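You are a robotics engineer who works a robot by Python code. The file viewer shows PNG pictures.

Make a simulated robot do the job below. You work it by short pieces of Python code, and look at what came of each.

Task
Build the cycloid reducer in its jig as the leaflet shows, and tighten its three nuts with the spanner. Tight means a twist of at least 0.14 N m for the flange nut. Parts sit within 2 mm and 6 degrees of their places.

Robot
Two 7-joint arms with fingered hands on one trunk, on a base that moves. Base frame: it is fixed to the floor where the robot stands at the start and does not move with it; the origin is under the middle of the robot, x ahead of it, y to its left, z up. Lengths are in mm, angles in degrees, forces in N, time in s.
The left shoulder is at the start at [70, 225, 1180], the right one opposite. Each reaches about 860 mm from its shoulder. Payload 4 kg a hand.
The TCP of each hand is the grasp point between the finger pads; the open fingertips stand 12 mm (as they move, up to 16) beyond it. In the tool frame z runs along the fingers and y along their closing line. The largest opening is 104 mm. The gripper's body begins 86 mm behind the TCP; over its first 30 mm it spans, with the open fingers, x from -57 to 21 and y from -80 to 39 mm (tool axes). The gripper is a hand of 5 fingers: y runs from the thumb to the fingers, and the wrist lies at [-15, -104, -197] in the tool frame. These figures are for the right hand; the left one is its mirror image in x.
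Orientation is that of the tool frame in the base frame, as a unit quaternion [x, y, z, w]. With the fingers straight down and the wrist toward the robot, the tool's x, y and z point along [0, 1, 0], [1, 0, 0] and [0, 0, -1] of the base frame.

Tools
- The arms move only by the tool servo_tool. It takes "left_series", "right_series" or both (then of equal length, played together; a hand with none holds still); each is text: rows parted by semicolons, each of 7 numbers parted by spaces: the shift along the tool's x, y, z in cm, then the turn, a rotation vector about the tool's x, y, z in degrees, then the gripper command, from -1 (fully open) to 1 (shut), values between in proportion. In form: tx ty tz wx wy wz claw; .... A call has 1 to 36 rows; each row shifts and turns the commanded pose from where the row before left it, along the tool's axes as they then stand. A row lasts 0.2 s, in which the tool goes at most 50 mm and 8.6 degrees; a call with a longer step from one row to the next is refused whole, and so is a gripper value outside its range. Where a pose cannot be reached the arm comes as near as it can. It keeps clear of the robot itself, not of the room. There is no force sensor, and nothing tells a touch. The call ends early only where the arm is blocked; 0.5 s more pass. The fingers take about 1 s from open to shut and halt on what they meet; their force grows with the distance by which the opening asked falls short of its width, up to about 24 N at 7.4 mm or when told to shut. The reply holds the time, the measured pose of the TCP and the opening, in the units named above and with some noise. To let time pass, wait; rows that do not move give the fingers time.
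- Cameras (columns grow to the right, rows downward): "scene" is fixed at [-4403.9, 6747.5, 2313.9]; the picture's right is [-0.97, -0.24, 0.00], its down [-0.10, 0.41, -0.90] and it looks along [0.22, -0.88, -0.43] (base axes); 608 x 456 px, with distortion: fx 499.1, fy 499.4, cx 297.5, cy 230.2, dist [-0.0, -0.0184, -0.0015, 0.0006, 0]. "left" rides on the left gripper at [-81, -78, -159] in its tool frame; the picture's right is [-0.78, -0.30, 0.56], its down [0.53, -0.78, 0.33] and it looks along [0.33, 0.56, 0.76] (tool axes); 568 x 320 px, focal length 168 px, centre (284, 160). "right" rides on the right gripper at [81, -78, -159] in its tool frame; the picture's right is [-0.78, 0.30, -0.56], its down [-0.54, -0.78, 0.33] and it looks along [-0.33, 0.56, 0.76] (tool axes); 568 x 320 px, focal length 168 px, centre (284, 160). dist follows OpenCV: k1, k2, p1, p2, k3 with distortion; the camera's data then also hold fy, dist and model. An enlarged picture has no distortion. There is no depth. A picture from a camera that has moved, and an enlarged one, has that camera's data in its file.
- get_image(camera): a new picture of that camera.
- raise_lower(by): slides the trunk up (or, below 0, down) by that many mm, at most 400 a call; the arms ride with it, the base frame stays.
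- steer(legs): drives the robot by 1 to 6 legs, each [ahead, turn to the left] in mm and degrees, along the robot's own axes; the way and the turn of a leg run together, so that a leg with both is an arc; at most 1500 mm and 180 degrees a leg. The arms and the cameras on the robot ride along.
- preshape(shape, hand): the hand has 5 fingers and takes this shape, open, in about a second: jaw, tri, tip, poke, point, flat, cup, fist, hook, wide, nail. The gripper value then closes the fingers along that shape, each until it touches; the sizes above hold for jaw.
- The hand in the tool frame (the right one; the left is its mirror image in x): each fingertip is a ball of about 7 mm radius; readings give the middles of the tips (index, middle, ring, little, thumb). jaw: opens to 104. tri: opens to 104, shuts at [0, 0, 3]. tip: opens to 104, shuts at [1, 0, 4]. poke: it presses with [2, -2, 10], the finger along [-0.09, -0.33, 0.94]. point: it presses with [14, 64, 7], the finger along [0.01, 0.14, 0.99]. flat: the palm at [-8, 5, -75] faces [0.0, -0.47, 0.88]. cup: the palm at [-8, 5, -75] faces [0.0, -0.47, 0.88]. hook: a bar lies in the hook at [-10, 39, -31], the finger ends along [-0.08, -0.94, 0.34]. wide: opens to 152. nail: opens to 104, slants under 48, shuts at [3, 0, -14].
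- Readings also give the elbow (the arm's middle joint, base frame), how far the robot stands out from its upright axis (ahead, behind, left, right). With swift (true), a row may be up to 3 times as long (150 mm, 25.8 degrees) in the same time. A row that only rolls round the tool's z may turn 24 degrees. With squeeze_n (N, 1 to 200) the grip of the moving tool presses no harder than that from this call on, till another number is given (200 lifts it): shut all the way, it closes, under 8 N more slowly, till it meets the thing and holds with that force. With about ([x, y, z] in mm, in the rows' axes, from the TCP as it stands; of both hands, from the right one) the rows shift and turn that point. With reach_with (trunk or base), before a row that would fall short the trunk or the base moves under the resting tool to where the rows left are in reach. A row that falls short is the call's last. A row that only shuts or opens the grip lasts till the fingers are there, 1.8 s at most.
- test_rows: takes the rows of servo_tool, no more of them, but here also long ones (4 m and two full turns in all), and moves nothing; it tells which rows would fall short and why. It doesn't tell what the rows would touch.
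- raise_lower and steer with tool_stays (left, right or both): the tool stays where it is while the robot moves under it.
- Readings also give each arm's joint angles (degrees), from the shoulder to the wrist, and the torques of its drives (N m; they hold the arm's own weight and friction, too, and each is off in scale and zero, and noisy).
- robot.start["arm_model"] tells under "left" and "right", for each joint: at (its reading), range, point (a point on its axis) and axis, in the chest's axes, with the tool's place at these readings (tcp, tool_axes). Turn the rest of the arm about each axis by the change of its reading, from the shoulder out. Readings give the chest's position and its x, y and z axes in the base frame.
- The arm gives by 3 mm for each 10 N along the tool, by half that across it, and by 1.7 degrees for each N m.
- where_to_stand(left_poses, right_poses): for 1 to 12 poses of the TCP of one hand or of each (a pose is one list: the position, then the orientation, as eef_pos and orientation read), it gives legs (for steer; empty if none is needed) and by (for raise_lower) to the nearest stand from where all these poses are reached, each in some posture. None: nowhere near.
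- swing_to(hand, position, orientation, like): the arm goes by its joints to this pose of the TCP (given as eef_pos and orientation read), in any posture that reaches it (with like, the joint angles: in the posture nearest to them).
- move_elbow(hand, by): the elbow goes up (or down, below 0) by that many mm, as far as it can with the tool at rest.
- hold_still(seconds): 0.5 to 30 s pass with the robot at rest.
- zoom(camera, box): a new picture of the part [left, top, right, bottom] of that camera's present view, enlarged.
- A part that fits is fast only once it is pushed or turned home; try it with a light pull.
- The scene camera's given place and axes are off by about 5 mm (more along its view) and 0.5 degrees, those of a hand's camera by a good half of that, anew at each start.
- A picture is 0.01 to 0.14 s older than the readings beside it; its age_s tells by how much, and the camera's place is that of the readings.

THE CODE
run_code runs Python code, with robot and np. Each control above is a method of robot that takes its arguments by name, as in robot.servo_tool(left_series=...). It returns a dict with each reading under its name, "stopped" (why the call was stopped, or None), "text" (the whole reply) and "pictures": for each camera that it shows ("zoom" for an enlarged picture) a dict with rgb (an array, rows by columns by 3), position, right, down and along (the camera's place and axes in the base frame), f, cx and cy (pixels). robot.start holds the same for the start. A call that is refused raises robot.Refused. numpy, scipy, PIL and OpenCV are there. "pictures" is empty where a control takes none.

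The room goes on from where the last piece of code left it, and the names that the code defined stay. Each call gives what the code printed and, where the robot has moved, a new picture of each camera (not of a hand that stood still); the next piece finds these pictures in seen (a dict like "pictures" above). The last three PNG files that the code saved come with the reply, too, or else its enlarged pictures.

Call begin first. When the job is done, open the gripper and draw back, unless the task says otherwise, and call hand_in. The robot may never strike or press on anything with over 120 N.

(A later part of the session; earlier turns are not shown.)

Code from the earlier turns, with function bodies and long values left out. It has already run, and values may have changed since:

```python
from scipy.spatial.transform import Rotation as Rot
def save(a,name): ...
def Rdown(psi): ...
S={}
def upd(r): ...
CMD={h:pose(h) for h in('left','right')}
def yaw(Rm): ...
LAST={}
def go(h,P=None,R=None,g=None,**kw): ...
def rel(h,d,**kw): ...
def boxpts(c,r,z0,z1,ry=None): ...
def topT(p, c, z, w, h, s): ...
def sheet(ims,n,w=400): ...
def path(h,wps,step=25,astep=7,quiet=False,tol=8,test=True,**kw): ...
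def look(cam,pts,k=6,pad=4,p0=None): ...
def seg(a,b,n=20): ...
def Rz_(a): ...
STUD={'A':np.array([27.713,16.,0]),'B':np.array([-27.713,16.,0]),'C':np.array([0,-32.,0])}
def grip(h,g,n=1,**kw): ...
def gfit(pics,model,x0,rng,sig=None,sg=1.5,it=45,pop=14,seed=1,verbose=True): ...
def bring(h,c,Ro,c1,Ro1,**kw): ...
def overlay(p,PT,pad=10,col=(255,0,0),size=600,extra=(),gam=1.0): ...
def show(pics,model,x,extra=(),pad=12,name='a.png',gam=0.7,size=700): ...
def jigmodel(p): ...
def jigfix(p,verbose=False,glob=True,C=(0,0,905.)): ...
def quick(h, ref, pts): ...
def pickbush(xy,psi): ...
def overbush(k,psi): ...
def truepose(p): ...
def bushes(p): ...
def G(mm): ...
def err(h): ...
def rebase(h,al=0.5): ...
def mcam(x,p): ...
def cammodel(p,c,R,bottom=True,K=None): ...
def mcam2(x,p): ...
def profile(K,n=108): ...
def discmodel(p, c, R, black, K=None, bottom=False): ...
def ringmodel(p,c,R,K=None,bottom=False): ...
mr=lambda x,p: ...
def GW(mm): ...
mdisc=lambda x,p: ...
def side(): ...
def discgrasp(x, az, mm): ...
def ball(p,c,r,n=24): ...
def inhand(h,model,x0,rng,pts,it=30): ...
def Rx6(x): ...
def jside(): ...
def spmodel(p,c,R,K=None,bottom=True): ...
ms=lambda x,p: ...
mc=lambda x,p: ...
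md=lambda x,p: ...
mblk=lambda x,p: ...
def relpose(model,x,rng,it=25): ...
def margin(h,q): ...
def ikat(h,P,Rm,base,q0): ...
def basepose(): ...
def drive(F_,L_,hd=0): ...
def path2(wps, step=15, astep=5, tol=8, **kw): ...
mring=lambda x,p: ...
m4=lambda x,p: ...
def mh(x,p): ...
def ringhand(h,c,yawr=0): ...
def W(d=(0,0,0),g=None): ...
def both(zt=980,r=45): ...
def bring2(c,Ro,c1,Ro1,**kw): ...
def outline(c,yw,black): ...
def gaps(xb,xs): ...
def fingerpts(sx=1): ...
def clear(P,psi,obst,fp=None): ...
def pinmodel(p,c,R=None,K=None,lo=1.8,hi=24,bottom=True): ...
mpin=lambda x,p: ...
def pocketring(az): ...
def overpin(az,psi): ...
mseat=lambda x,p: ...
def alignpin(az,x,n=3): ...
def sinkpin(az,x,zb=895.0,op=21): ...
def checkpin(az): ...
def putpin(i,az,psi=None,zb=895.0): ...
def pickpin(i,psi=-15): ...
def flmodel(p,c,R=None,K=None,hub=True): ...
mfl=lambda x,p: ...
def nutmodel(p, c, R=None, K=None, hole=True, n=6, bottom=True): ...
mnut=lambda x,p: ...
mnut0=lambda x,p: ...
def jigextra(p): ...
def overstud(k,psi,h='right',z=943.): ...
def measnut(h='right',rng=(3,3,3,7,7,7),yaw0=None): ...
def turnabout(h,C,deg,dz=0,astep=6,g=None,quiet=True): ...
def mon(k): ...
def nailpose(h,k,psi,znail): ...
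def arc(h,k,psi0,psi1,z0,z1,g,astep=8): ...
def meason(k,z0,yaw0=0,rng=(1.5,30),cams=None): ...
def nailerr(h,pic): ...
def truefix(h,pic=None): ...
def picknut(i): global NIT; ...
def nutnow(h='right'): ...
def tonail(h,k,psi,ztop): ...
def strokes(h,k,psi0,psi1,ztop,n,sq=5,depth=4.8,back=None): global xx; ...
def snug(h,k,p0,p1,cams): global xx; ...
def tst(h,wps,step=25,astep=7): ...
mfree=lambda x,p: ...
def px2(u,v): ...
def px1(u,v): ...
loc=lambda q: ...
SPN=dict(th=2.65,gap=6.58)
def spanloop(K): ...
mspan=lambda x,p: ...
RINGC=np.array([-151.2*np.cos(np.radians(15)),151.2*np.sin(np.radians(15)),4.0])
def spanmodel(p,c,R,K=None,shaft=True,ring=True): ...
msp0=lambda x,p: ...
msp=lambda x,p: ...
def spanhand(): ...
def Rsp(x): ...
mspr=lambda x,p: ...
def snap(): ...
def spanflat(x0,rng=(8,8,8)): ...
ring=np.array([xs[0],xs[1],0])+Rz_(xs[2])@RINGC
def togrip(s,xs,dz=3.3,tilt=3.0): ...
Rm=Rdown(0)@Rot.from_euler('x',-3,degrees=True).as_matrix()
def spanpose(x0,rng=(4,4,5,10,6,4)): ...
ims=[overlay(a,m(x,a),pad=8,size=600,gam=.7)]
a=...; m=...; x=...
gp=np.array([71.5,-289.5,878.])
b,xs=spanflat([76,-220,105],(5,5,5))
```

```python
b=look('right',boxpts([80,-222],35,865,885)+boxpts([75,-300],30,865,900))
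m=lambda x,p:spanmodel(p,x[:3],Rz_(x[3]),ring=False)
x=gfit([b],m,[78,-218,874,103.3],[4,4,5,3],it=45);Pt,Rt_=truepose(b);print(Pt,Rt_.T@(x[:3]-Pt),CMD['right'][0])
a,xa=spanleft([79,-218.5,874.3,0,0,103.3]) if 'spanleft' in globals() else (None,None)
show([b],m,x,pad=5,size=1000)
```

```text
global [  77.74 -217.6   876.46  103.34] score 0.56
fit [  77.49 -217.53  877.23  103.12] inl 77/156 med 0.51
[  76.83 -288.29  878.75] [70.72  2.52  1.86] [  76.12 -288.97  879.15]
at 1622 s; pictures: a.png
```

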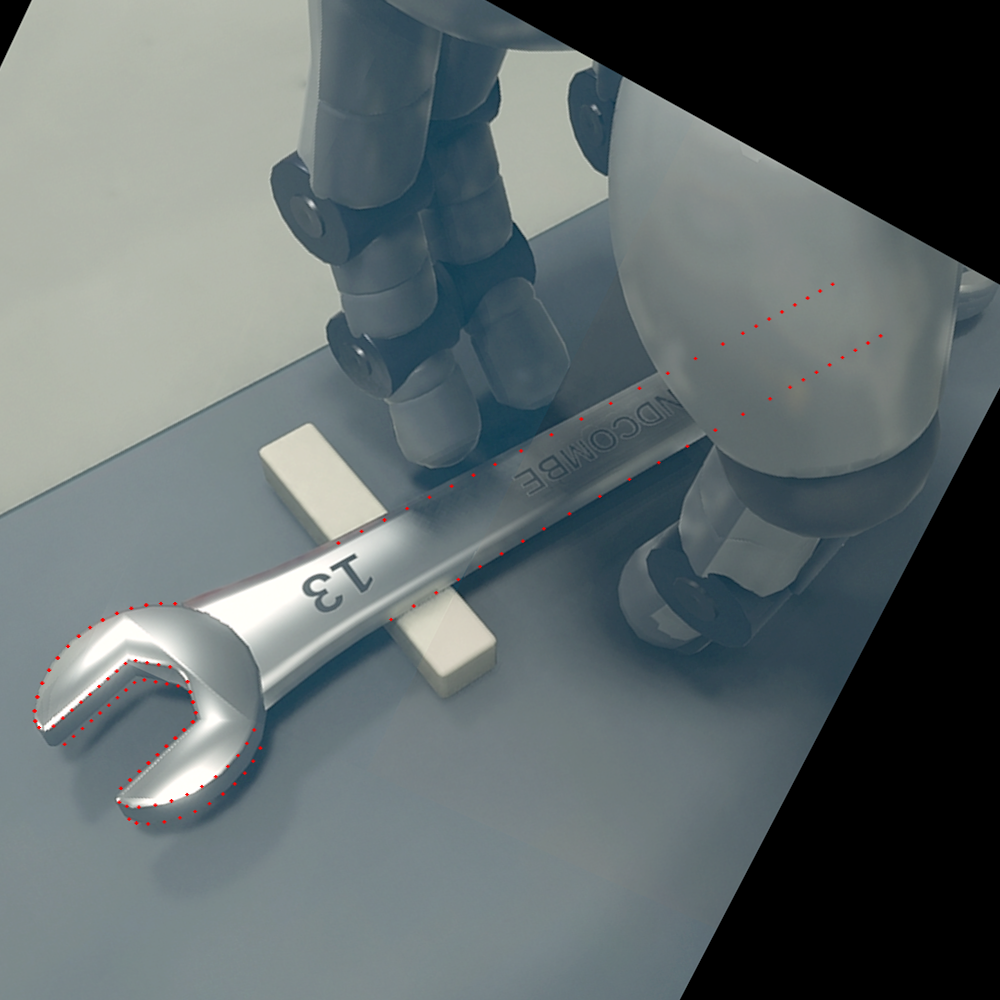

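```python
def spanflat(x0,rng=(8,8,8)):
    rebase('right');b=look('right',boxpts([80,-222],35,865,885)+boxpts([72,-300],30,865,900))
    x=gfit([b],msp0,x0,rng,it=35);assert LAST['inl']>0.25;return b,x
xs=togrip(64.5,[78.5,-218,103.2])
for mm in(23,18,14):grip('right',G(mm))
grip('right',1,2,squeeze_n=9)
print(np.array(S['right_fingertips'])[[0,1,4]].tolist())
rel('right',[0,0,8],step=2)
def spanleft(x0,rng=(4,5,10,6,4)):
    c=np.asarray(x0[:3]);r_=c+Rsp(x0)@RINGC
    a=jigfix(look('left',boxpts([0,0],93,874,876)+boxpts([0,0],60,900,940)+boxpts(c[:2],30,c[2]-15,c[2]+15)+boxpts(r_[:2],25,c[2]-15,c[2]+25)))
    f=lambda y:np.array([y[0],x0[1],y[1],y[2],y[3],y[4]]);m=lambda y,p:mspr(f(y),p)
    x=f(gfit([a],m,np.array(x0)[[0,2,3,4,5]],rng,it=60,verbose=False));print(x.round(2),'inl %.2f'%LAST['inl']);return a,x
a,x=spanleft([xs[0],xs[1],881,0,0,xs[2]]);ims=[overlay(a,mspr(x,a),pad=8,size=800,gam=.7)]
upd(robot.hold_still(seconds=12));a,x=spanleft(x);ims.append(overlay(a,mspr(x,a),pad=8,size=800,gam=.7))
save(sheet(ims,2,800),'a.png')
```

```text
global [  78.95 -217.62  103.36] score 0.54
fit [  79.21 -217.51  102.95] inl 62/156 med 0.80
[  76.9  -281.97  874.3 ] [-0.4   6.33 -1.17]
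global [  77.84 -218.34  103.35] score 0.52
fit [  77.56 -218.37  103.46] inl 57/156 med 0.29
[  75.82 -282.85  874.3 ] [ 1.44  0.97 -1.91]
[[8.0, 13.9, 2.3], [-8.5, 13.5, 2.6], [0.8, -11.1, 2.8]]
right P [  75.3 -282.5  882.5] yaw -1.2 err [-1.1 -0.4 -2.2] [-0.1  0.   0.3] open 12.0 q [85, 51, -118, 96, -145, 40, -99]
[  74.83 -218.37  877.71   -1.18   -0.74  107.35] inl 0.59
[  74.88 -218.37  879.26    0.52   -1.32  107.43] inl 0.52
at 1640 s; pictures: scene, right, a.png
```

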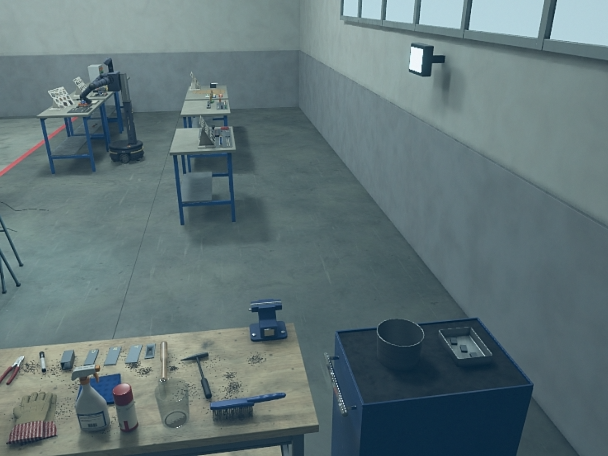

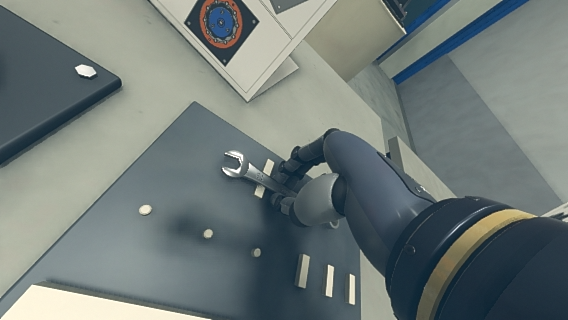

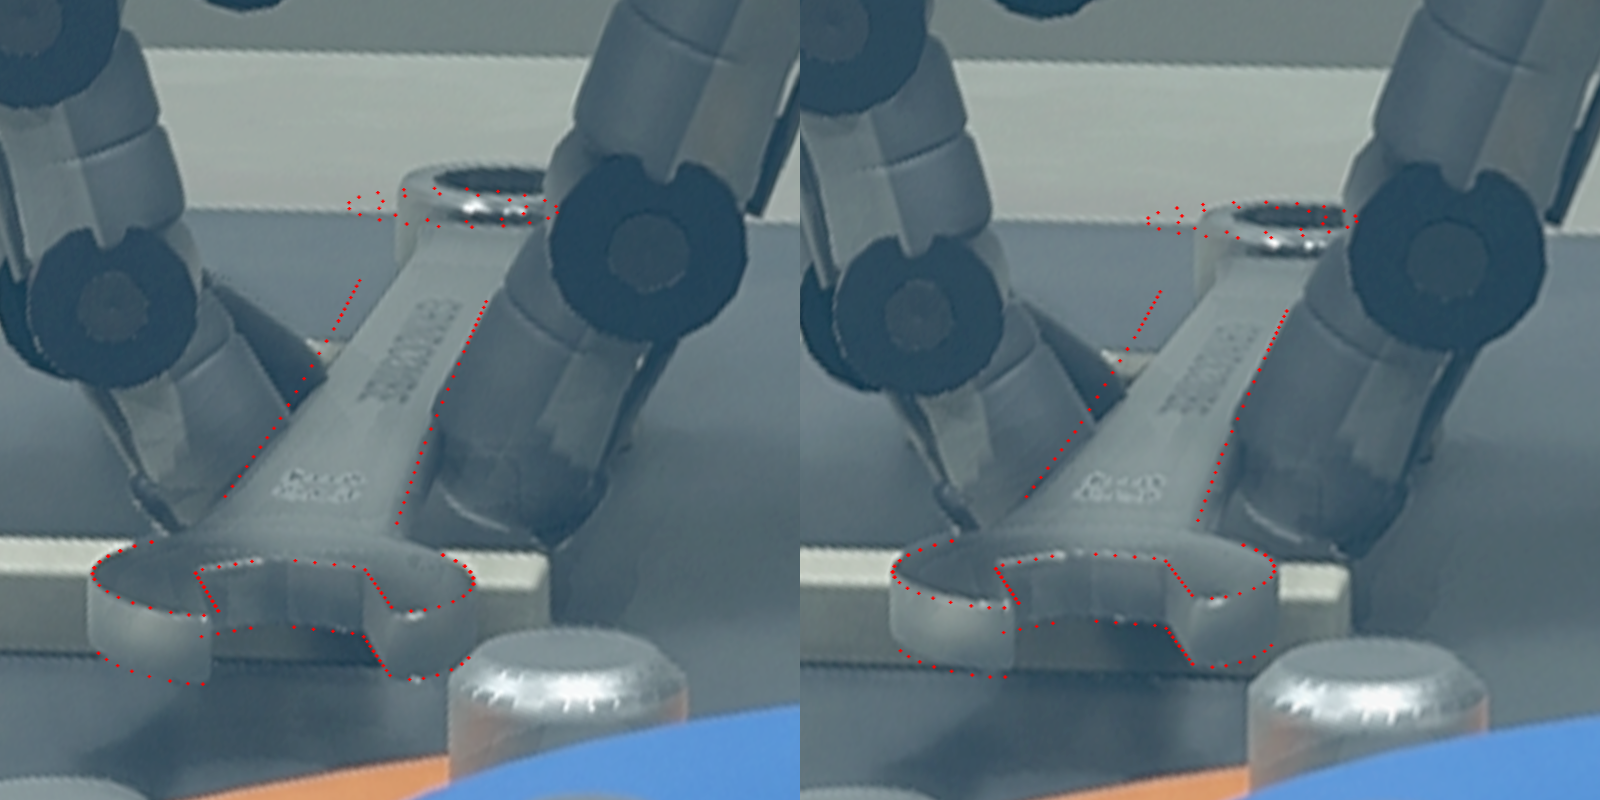

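```python
rel('right',[0,0,-7.6],step=1.5)
for mm in(11,15,20):grip('right',G(mm))
b=look('right',boxpts([80,-222],35,865,885)+boxpts([72,-300],30,865,900));x=gfit([b],msp0,[76,-218.5,104.5],[4,4,3],it=35);Pt,Rt_=truepose(b);print('before',Rt_.T@(np.array([x[0],x[1],874.3])-Pt))
rel('right',[0,-3.4,0.0],step=1.5)
b=look('right',boxpts([80,-222],35,865,885)+boxpts([72,-300],30,865,900));x=gfit([b],msp0,[76,-218.5,104.5],[4,4,3],it=35);Pt,Rt_=truepose(b);print('after',Rt_.T@(np.array([x[0],x[1],874.3])-Pt))
for mm in(17,14):grip('right',G(mm))
grip('right',1,2,squeeze_n=9)
print(np.array(S['right_fingertips'])[[0,1,4]].tolist())
rel('right',[0,0,8],step=2)
a,x=spanleft([76,-218.5,880,0,0,105]);ims=[overlay(a,mspr(x,a),pad=8,size=800,gam=.7)]
upd(robot.hold_still(seconds=8));a,x=spanleft(x);ims.append(overlay(a,mspr(x,a),pad=8,size=800,gam=.7))
save(sheet(ims,2,800),'a.png')
```

```text
right P [  76.3 -282.4  877.8] yaw -1.5 err [-0.1 -0.3  0.7] [ 0.1 -0.2  0.1] open 10.5 q [85, 51, -118, 95, -145, 40, -99]
global [  77.18 -218.05  105.49] score 0.54
fit [  77.46 -217.78  105.  ] inl 64/156 med 0.57
before [64.07 -1.24  3.35]
right P [  75.9 -284.6  877.8] yaw -1.3 err [-0.5  0.9  0.7] [0.1 0.  0.2] open 21.1 q [85, 51, -118, 95, -145, 40, -99]
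global [  77.31 -218.84  105.91] score 0.54
fit [  77.64 -218.72  105.14] inl 67/156 med 0.57
after [65.58 -1.43  4.8 ]
[[7.6, 13.5, 2.2], [-8.8, 11.4, 2.7], [1.4, -12.7, 1.8]]
right P [  74.2 -285.5  882. ] yaw -1.4 err [-2.3  0.  -3.1] [-0.  -0.1  0.2] open 14.7 q [85, 51, -118, 96, -144, 40, -100]
[  75.17 -218.5   881.15    9.98   -5.63  108.53] inl 0.43
[  72.25 -218.5   882.67    5.38   -7.01  110.29] inl 0.43
at 1656 s; pictures: scene, right, a.png
```

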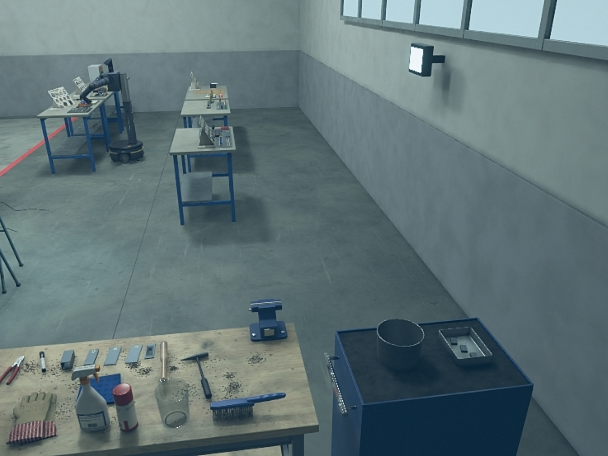

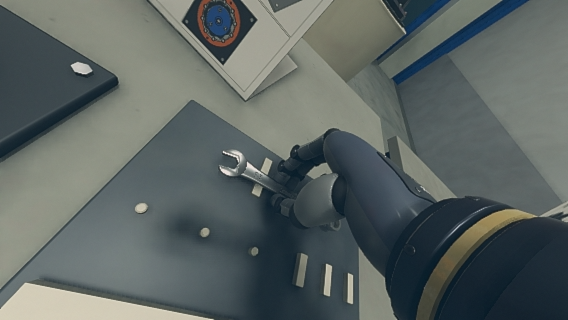

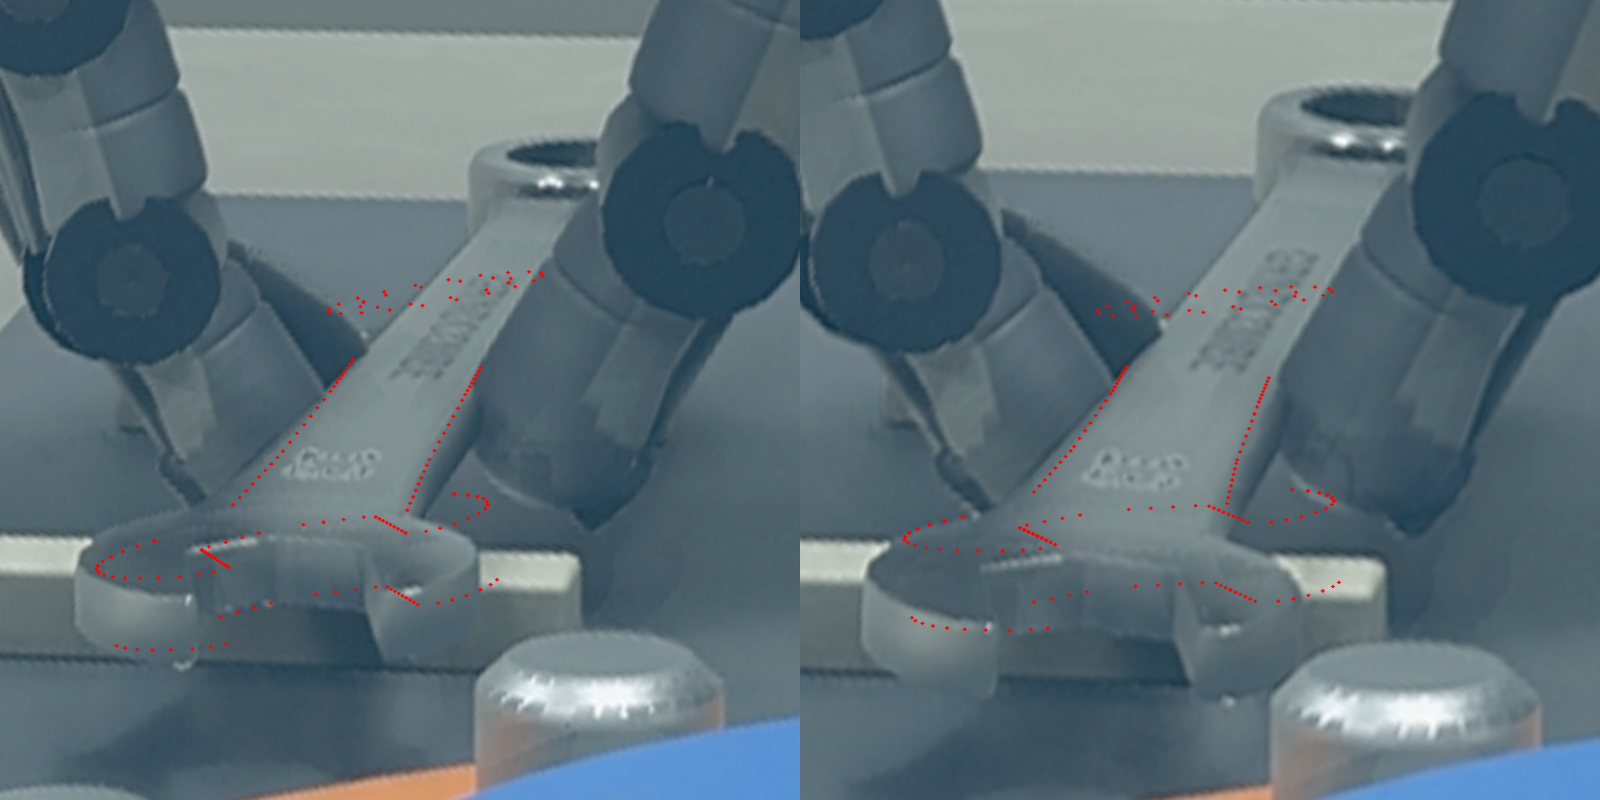

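```python
rel('right',[0,0,20],step=6,quiet=True)
path('right',[([60,-270,965],CMD['right'][1],1),([10,-130,965],CMD['right'][1],1)],step=15)
Rh0=CMD['right'][1].copy();psi0=yaw(Rh0)
def hp(k,az,z=932,s=67): return STUD[k]+Rz_(az)@[s,0,0]+[0,0,z],Rz_(az-270-psi0)@Rh0
for k,azs in(('C',(256,215)),('C',(316,275)),('B',(187,150)),('B',(247,210)),('A',(357,320)),('A',(297,260))):
    mid=(azs[0]+270)/2
    print(k,azs,tst('right',[hp(k,mid,965),hp(k,azs[0],965,90),hp(k,azs[0],932,90),hp(k,azs[0]),hp(k,(azs[0]+azs[1])/2),hp(k,azs[1])]))
```

```text
right P [   9.6 -129.8  962.4] yaw -1.5 err [-0.4  0.2 -2.6] [-0.  -0.1  0.1] open 13.5 q [94, 39, -113, 117, -140, 69, -85]
C (256, 215) (12, 'every row is in reach')
C (316, 275) (17, 'every row is in reach')
B (187, 150) (21, 'every row is in reach')
B (247, 210) (15, 'every row is in reach')
A (357, 320) (23, 'right hand would fall short: row 9, 10, 11, 12, 13, 14 (row 9: joint 7 at its end (1 is at the shoulder); short by 4.0 mm and 3.0 degrees; another posture of the arm reaches the last pose; with reach_with the robot looks')
A (297, 260) (15, 'every row is in reach')
at 1661 s; pictures: scene, right
```

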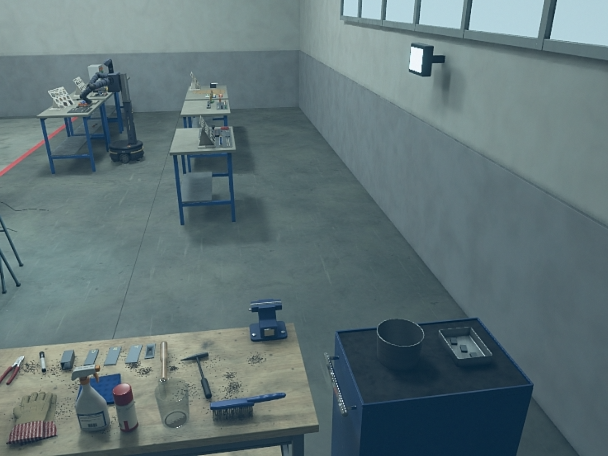

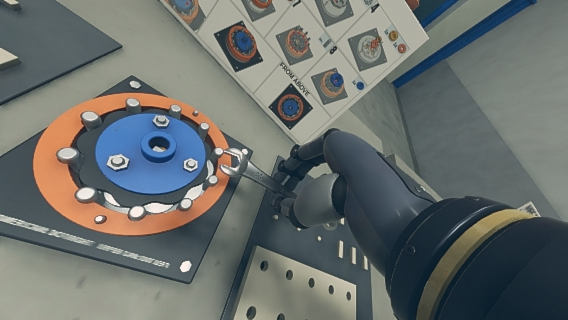

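```python
def both2(c,r_):
    o=[jigfix(look(h,boxpts([0,0],93,874,876)+boxpts([0,0],66,900,940)+boxpts(c[:2],22,c[2]-12,c[2]+12)+boxpts(r_[:2],20,r_[2]-12,r_[2]+12))) for h in('left','right')]
    print('fix %.2f %.2f'%(o[0]['inl'],o[1]['inl']),end=' ');return o
Pn,Rn=CMD['right'];c0=Pn+Rn@[66,0,4];r0=Pn+Rn@[-85,0,2]
a,b=both2(c0,r0);Pt,Rt_=truepose(b);c0=Pt+Rt_@[66,-0.5,5]
x=gfit([a,b],mspr,[*c0,0,2,yaw(Rt_)+105],[4,4,5,6,5,4],it=80,pop=16)
print('in tool',Rt_.T@(x[:3]-Pt),yaw(Rt_))
NY={}
for k,y in(('A',12),('B',21),('C',31)):
    xn=gfit([b] if k=='C' else [a,b],(lambda x,p:nutmodel(p,[x[0],x[1],928.7],Rz_(x[2]))),[*STUD[k][:2],y],[1,1,12],it=20,verbose=False);print(k,xn.round(2),'%.2f'%LAST['inl']);NY[k]=xn
show([a,b],mspr,x,pad=6,size=900)
```

```text
fix 0.61 0.66 global [  8.23 -62.65 961.99  -2.36  -2.18 104.58] score 0.51
fit [  8.33 -62.65 961.91  -2.25  -2.15 104.48] inl 212/376 med 0.59
in tool [66.   -2.36  0.3 ] -1.3409438328549983
A [27.7  15.98 11.86] 0.82
B [-27.68  15.94  21.91] 0.72
C [  0.04 -32.02  31.51] 0.67
at 1661 s; pictures: a.png
```

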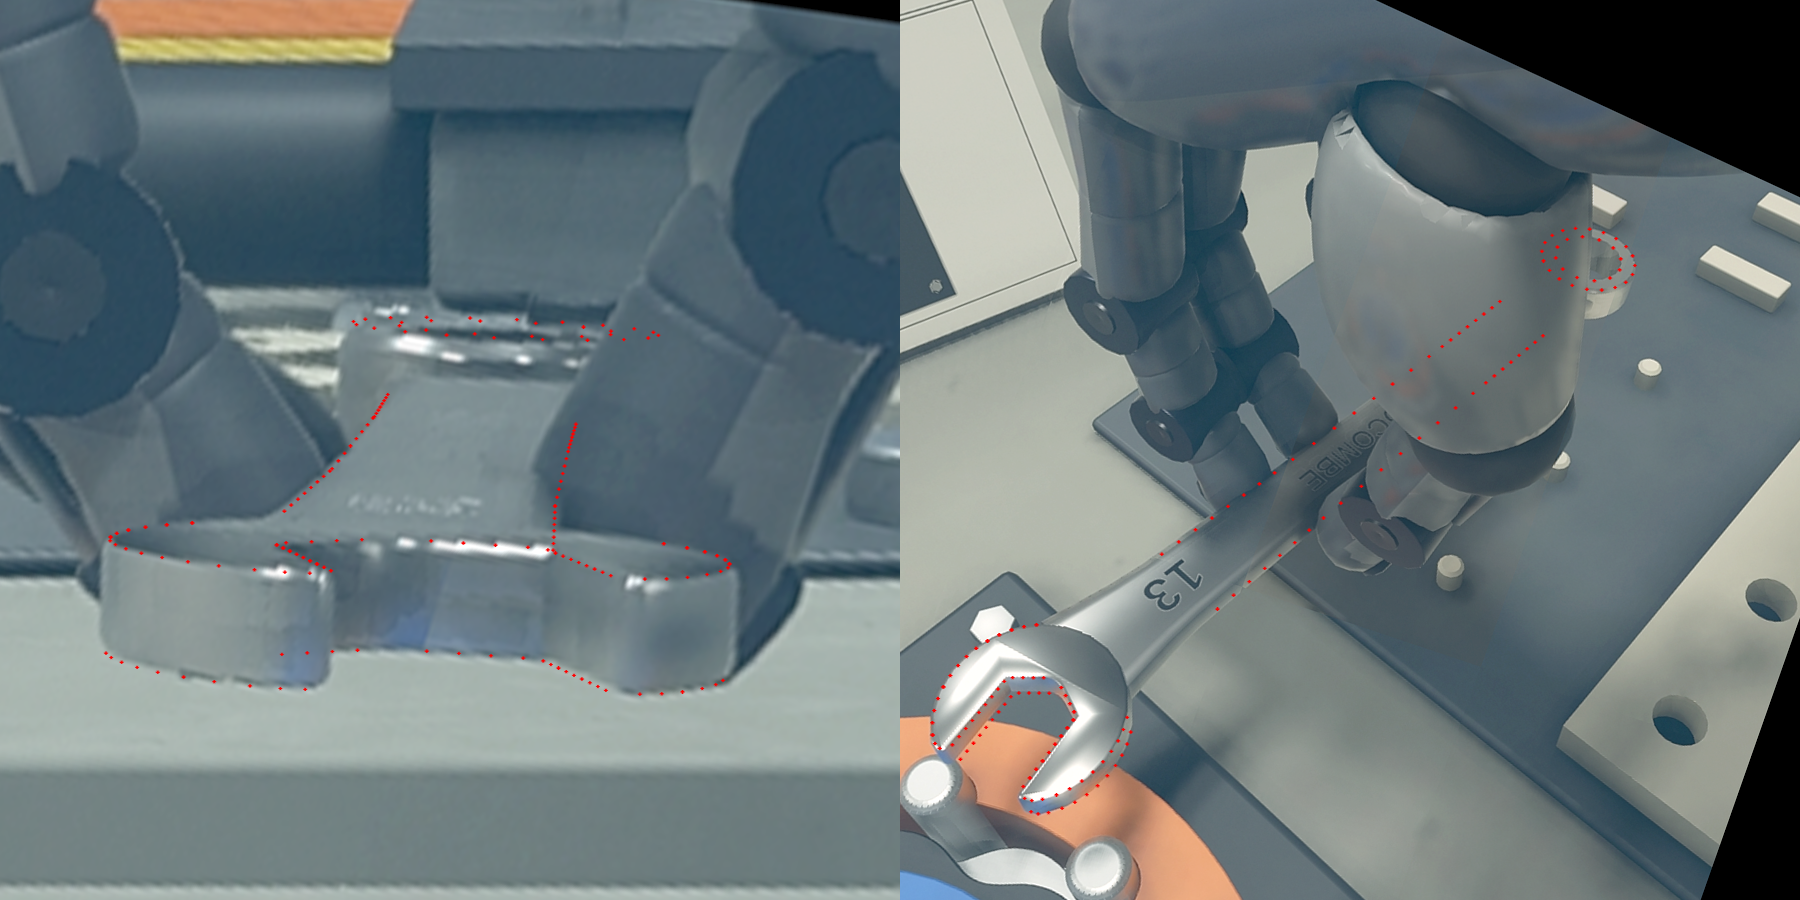

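```python
def Rjaw(az,pitch): return Rz_(az)@Rot.from_euler('y',pitch,degrees=True).as_matrix()
SIT=[Rt_.T@(x[:3]-Pt),Rt_.T@Rsp(x)]
def spanmeas(rng=(1.5,1.5,2.0,2.5,2.0,1.5),upd_=True,sig=None):
    global SIT
    Pn,Rn=CMD['right'];c0=Pn+Rn@SIT[0];a,b=both2(c0,c0+Rn@SIT[1]@RINGC)
    Pt,Rt_=truepose(b);c0=Pt+Rt_@SIT[0];R0=Rt_@SIT[1]
    m=lambda y,p:spanmodel(p,c0+y[:3],R0@Rot.from_rotvec(np.radians(y[3:])).as_matrix())
    y=gfit([a,b],m,np.zeros(6),rng,it=40,verbose=False,sig=np.array(rng)*0.5)
    c=c0+y[:3];Rm=R0@Rot.from_rotvec(np.radians(y[3:])).as_matrix()
    az,pi,ro=Rot.from_matrix(Rm).as_euler('ZYX',degrees=True)
    print('jaw',c.round(2),'az %.1f pitch %.1f roll %.1f'%(az,pi,ro),'slip',y.round(1),'inl %.2f'%LAST['inl'],'hand-cmd',(Pt-Pn).round(1))
    if upd_:SIT=[Rt_.T@(c-Pt),Rt_.T@Rm]
    LAST['sp']=(a,b,c,Rm,Pt,Rt_);return a,b,c,Rm
def spanshow(a,b,c,Rm,name='a.png',size=800,pad=14):
    save(sheet([overlay(q,spanmodel(q,c,Rm,shaft=False,ring=False),pad=pad,size=size,gam=.7) for q in(a,b)],2,size),name)
def jawpose(k,az,back,z,pitch): return STUD[k]+Rz_(az)@[-back,0,0]+[0,0,z],Rjaw(az,pitch)
c,Rm=x[:3],Rsp(x)
c1,R1=jawpose('C',91.5,22,945,3);bring('right',c,Rm,c1,R1,step=10,astep=4)
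a,b,c,Rm=spanmeas()
c1,R1=jawpose('C',91.5,20,928.5,3);bring('right',c,Rm,c1,R1,step=4,astep=3,quiet=True)
a,b,c,Rm=spanmeas();spanshow(a,b,c,Rm,pad=22)
```

```text
right P [ -13.3 -118.9  949.9] yaw -14.2 err [-0.6  0.6 -4. ] [-0.2 -0.1  0.1] open 13.3 q [92, 30, -112, 116, -135, 85, -73]
fix 0.60 0.63 jaw [  2.36 -55.13 944.24] az 90.7 pitch 3.0 roll -0.4 slip [ 1.1 -0.3 -0.  -0.2 -0.  -0.8] inl 0.50 hand-cmd [ 0.   0.4 -3.4]
fix 0.59 0.62 jaw [  0.69 -52.37 927.6 ] az 91.1 pitch 4.4 roll -4.3 slip [ 0.6 -0.4 -1.  -4.2  1.4 -0.2] inl 0.48 hand-cmd [-0.6  0.5 -3.2]
at 1664 s; pictures: scene, right, a.png
```

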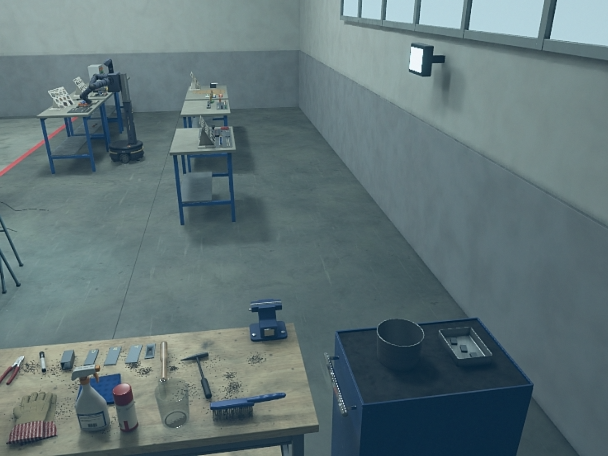

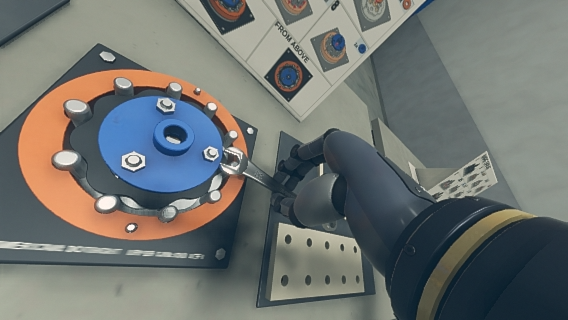

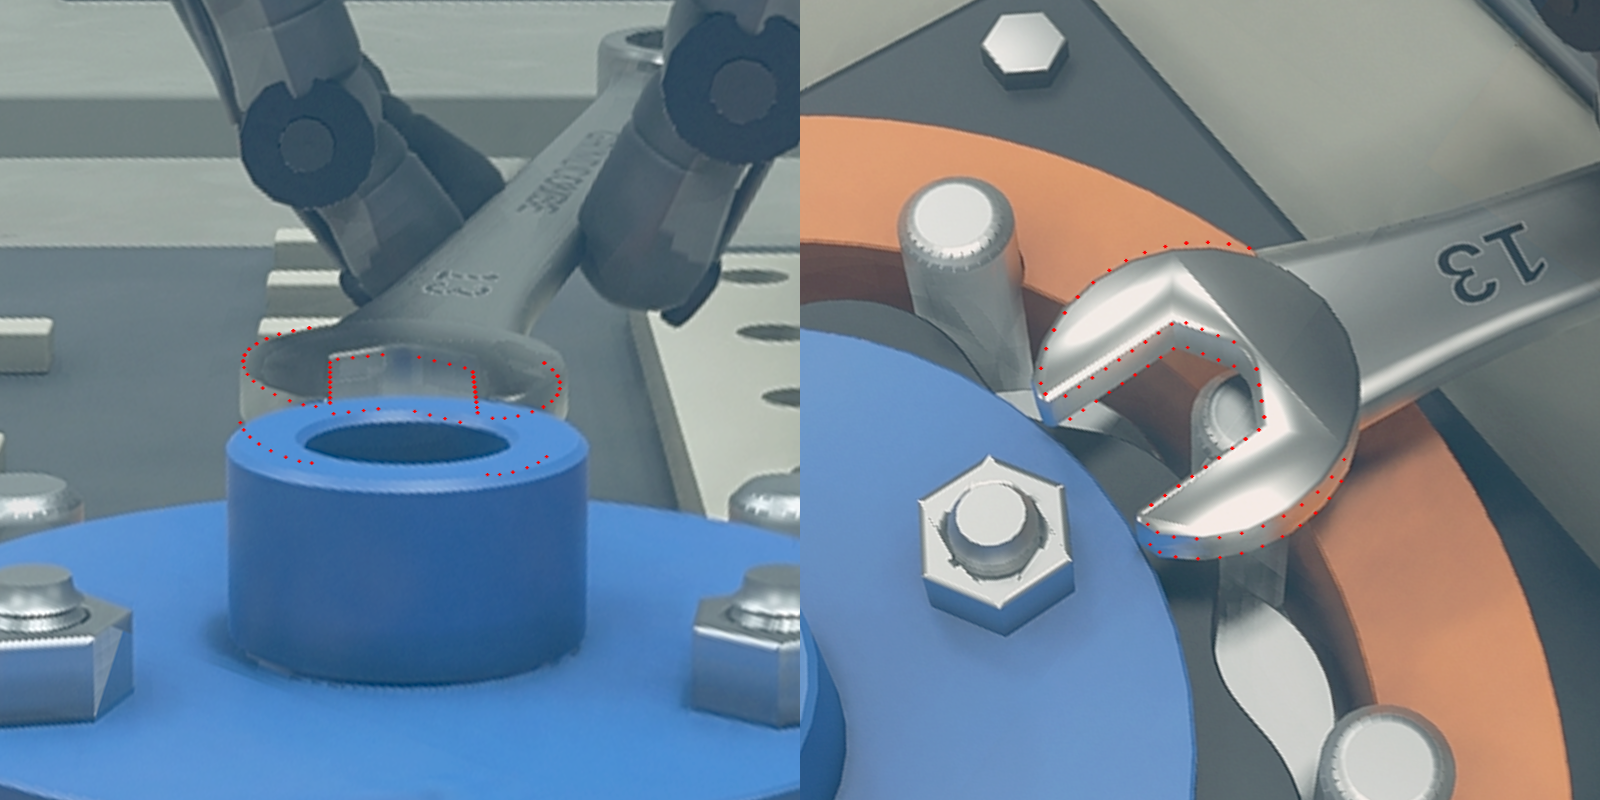

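```python
def spanloop(K):
    g=K['gap'];e=K.get('e',0.0);f=K.get('f',0.0)
    h1=[(9.3,-7.3),(8.8,-9.5),(5.8,-12.2),(2.2,-13.9),(-1.8,-14.6),(-5.5,-14.4),(-9.3,-13.1),(-12.6,-10.8),(-15.1,-7.8)]
    h2=[(x_,-y_) for x_,y_ in h1[:7]]
    segs=[]
    for u,v in zip(h1[:-1],h1[1:]):segs.append((v,u,2,e))
    for u,v in zip(h2[:-1],h2[1:]):segs.append((u,v,2,e))
    segs+=[((8.6,-g),(-4.8,-g),9,0),((-4.8,-g),(-7.9,-1.0),4,f),((-7.9,1.0),(-4.8,g),4,f),((-4.8,g),(8.6,g),9,0)]
    P=[];T=[];E=[]
    for u,v,n,e_ in segs:
        p_,t_=seg([*u,0],[*v,0],n);P.append(p_);T.append(t_);E+=[e_]*n
    P=np.vstack(P);T=np.vstack(T);N=np.stack([T[:,1],-T[:,0],0*T[:,0]],1);N[:28]*=-1 if N[8,1]>0 else 1;N[28:]*=1 if N[30,1]>0 else -1
    return P+np.array(E)[:,None]*N,T,N
P_,T_,N_=spanloop(SPN);print(np.c_[P_,N_][[0,8,15,16,22,27,30,38,42,50]][:,[0,1,3,4]].round(1))
Pt,Rt_=truepose(b);c0,R0=c.copy(),Rjaw(91.1,3.5)
def m(y,p):
    K=dict(SPN);K.update(gap=y[6],e=y[7],f=y[8]);return spanmodel(p,c0+y[:3],R0@Rot.from_rotvec(np.radians(y[3:6])).as_matrix(),K)
y=gfit([a,b],m,[0,0,0,0,0,0,6.65,0.2,0],[1,1,1.5,3,2,1.5,.3,.5,.5],it=60,sg=1.2)
im=topT(b,[0,-44],928.7+1.6,50,50,18)
save(np.hstack([im,overlay(b,(m(y,b)[0][:108],None),pad=6,size=900,gam=.7)]),'a.png')
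```

```text
[[  8.9  -9.    1.   -0.2]
 [ -4.6 -14.4  -0.1  -1. ]
 [-13.2 -10.   -0.8  -0.6]
 [  9.2   7.8   1.    0.2]
 [  1.2  14.1   0.2   1. ]
 [ -8.4  13.4  -0.3   0.9]
 [  4.9  -6.6   0.    1. ]
 [ -6.   -4.5   0.9   0.5]
 [ -6.7   3.1   0.9  -0.5]
 [  3.4   6.6   0.   -1. ]]
global [-0.6   0.79  1.24 -0.15 -0.49  0.32  6.95 -0.1  -0.28] score 0.51
fit [-0.6   0.8   1.18  0.18 -0.5   0.35  6.97 -0.06 -0.3 ] inl 199/376 med 0.48
at 1664 s; pictures: a.png
```

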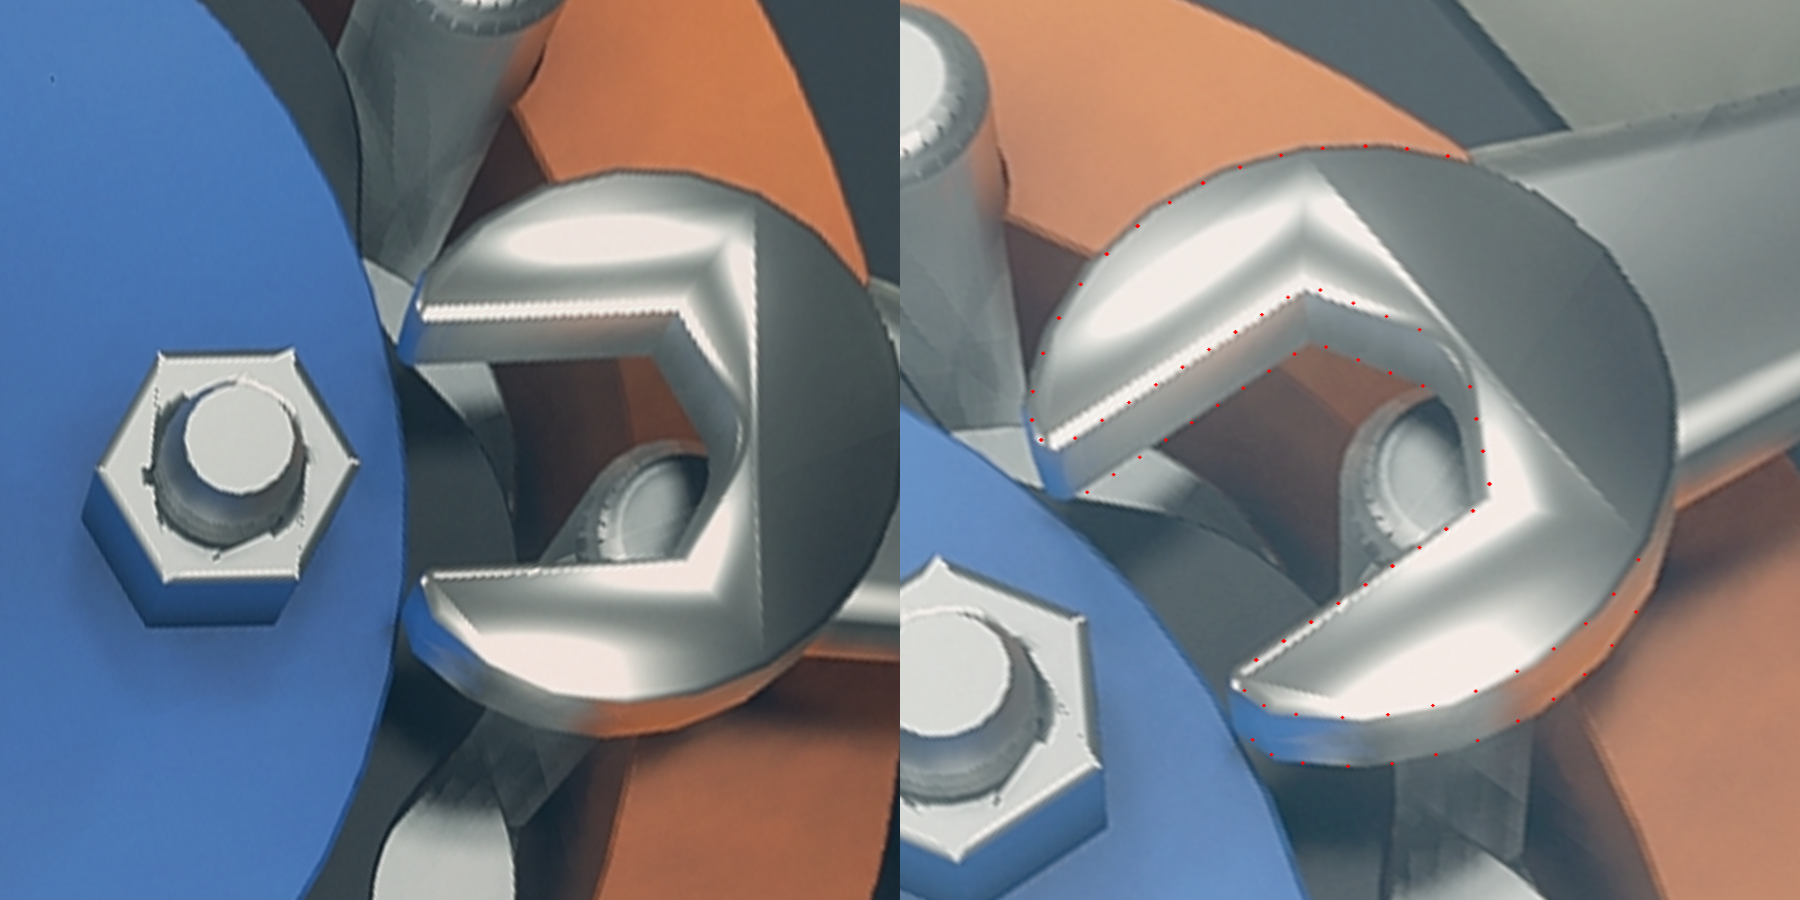

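```python
SPN.update(gap=6.9,e=0.0,f=-0.3)
c=c0+y[:3];Rm=R0@Rot.from_rotvec(np.radians(y[3:6])).as_matrix();SIT=[Rt_.T@(c-Pt),Rt_.T@Rm]
c1,R1=jawpose('C',91.5,16.5,926.2,3);bring('right',c,Rm,c1,R1,step=1.5,astep=3,quiet=True)
a,b,c,Rm=spanmeas(rng=(1,1,1,1,1,1))
def topjaw(b,k,name='b.png'):
    save(topT(b,STUD[k][:2],928.7,64,64,12),name)
topjaw(b,'C');spanshow(a,b,c,Rm,pad=18)
```

```text
fix 0.61 0.62 jaw [  1.29 -49.29 925.85] az 91.3 pitch 3.1 roll -0.0 slip [ 0.1 -0.  -0.1 -0.2  0.1 -0.1] inl 0.49 hand-cmd [ 0.1 -0.3 -3.4]
at 1665 s; pictures: scene, b.png, a.png
```

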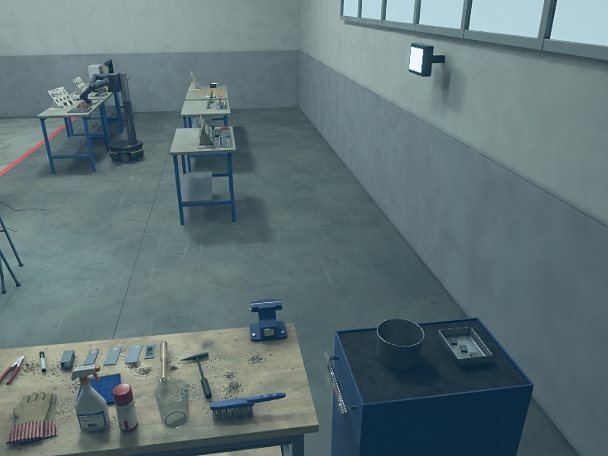

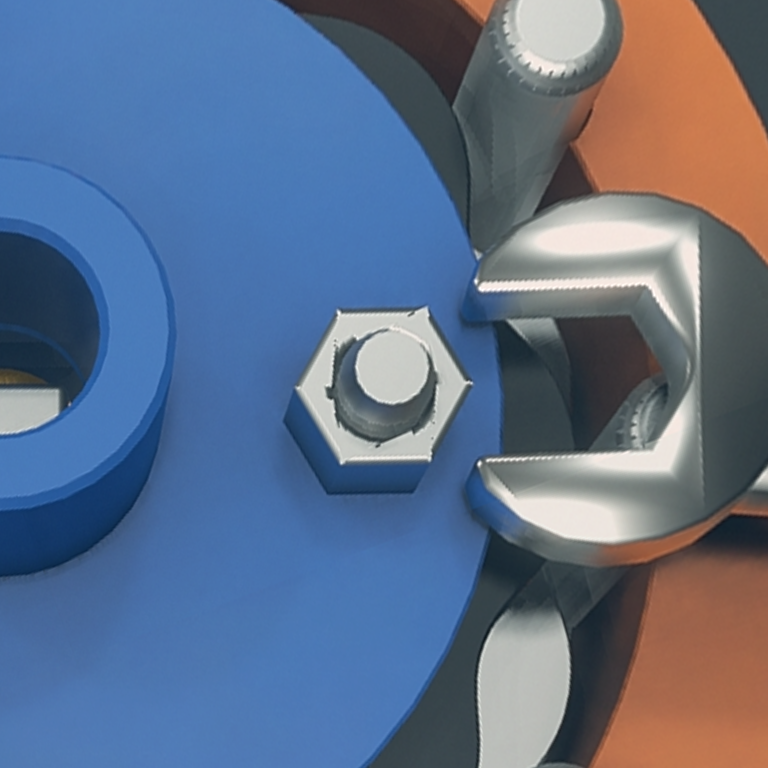

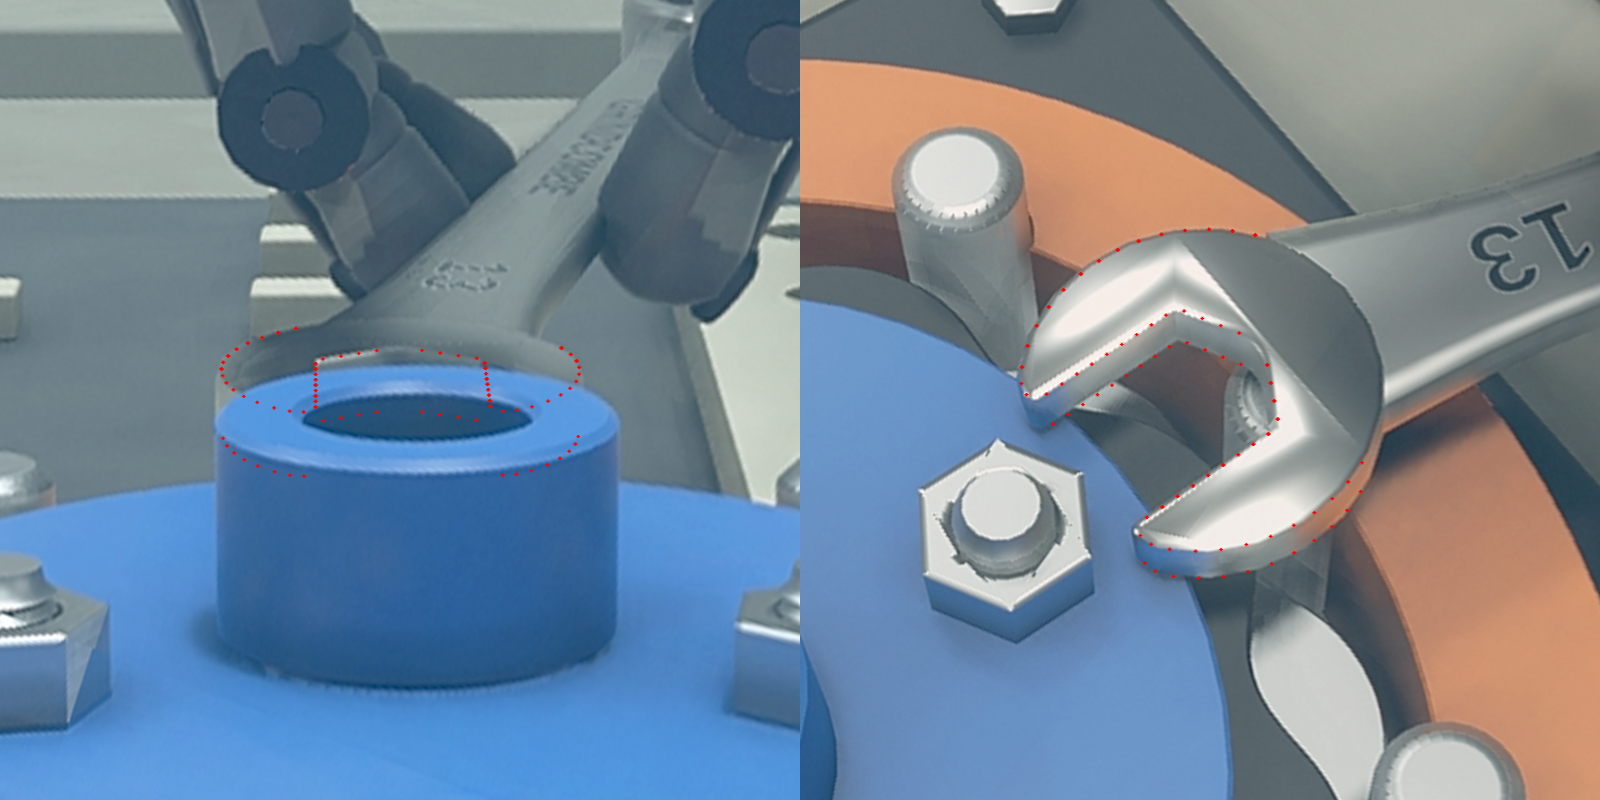

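```python
def jawrel(k,az,c): return Rz_(-az)@(c-STUD[k]-[0,0,0])
def engage(k,az,pitch,z,c,Rm):
    for i in range(4):
        c1,R1=jawpose(k,az,14.6,z,pitch);bring('right',c,Rm,c1,R1,step=1.5,astep=3,quiet=True)
        a,b,c,Rm=spanmeas(rng=(1,1,1,1,1,1));e=jawrel(k,az,c);print('   along %.2f side %.2f'%(e[0],e[1]))
        if abs(e[1])<0.4:break
    for back in(9,0.5):
        d=jawpose(k,az,back,z,pitch)[0]-c;d[2]*=0.5
        rel('right',d,step=1.5,quiet=True)
        a,b,c,Rm=spanmeas(rng=(2,2,1.2,1.5,1.2,2));e=jawrel(k,az,c);print('   along %.2f side %.2f'%(e[0],e[1]))
        if e[0]<-back-2.2:print('blocked');break
    return a,b,c,Rm
a,b,c,Rm=engage('C',91.5,3,926.1,c,Rm)
topjaw(b,'C');spanshow(a,b,c,Rm,pad=18)
```

```text
fix 0.60 0.60 jaw [  0.93 -46.34 926.4 ] az 91.0 pitch 3.2 roll 0.1 slip [ 0.4 -0.2 -0.1  0.2  0.1 -0.3] inl 0.52 hand-cmd [ 0.1  0.2 -3. ]
   along -14.36 side -0.56
fix 0.60 0.63 jaw [  1.45 -46.68 925.31] az 91.1 pitch 3.3 roll 0.2 slip [ 0.9 -0.6 -0.8  0.1  0.4 -0.6] inl 0.47 hand-cmd [ 0.4  0.6 -3. ]
   along -14.71 side -1.06
fix 0.59 0.63 jaw [  0.39 -46.59 925.38] az 91.1 pitch 3.2 roll 0.5 slip [-0.  -0.  -0.3  0.3  0.2 -0.2] inl 0.48 hand-cmd [ 0.2  0.7 -3.3]
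   along -14.60 side -0.01
fix 0.58 0.60 jaw [  0.45 -41.54 925.05] az 91.4 pitch 4.1 roll 0.2 slip [-0.1 -0.1 -1.2 -0.2  0.9  0.3] inl 0.47 hand-cmd [ 0.6  0.3 -2.9]
   along -9.54 side -0.20
fix 0.57 0.67 jaw [ -0.51 -32.32 926.18] az 91.3 pitch 4.0 roll 0.8 slip [ 0.2  0.2  0.4  1.  -0.2 -0.4] inl 0.46 hand-cmd [ 0.2  0.2 -2.7]
   along -0.31 side 0.52
at 1669 s; pictures: scene, right, b.png, a.png
```

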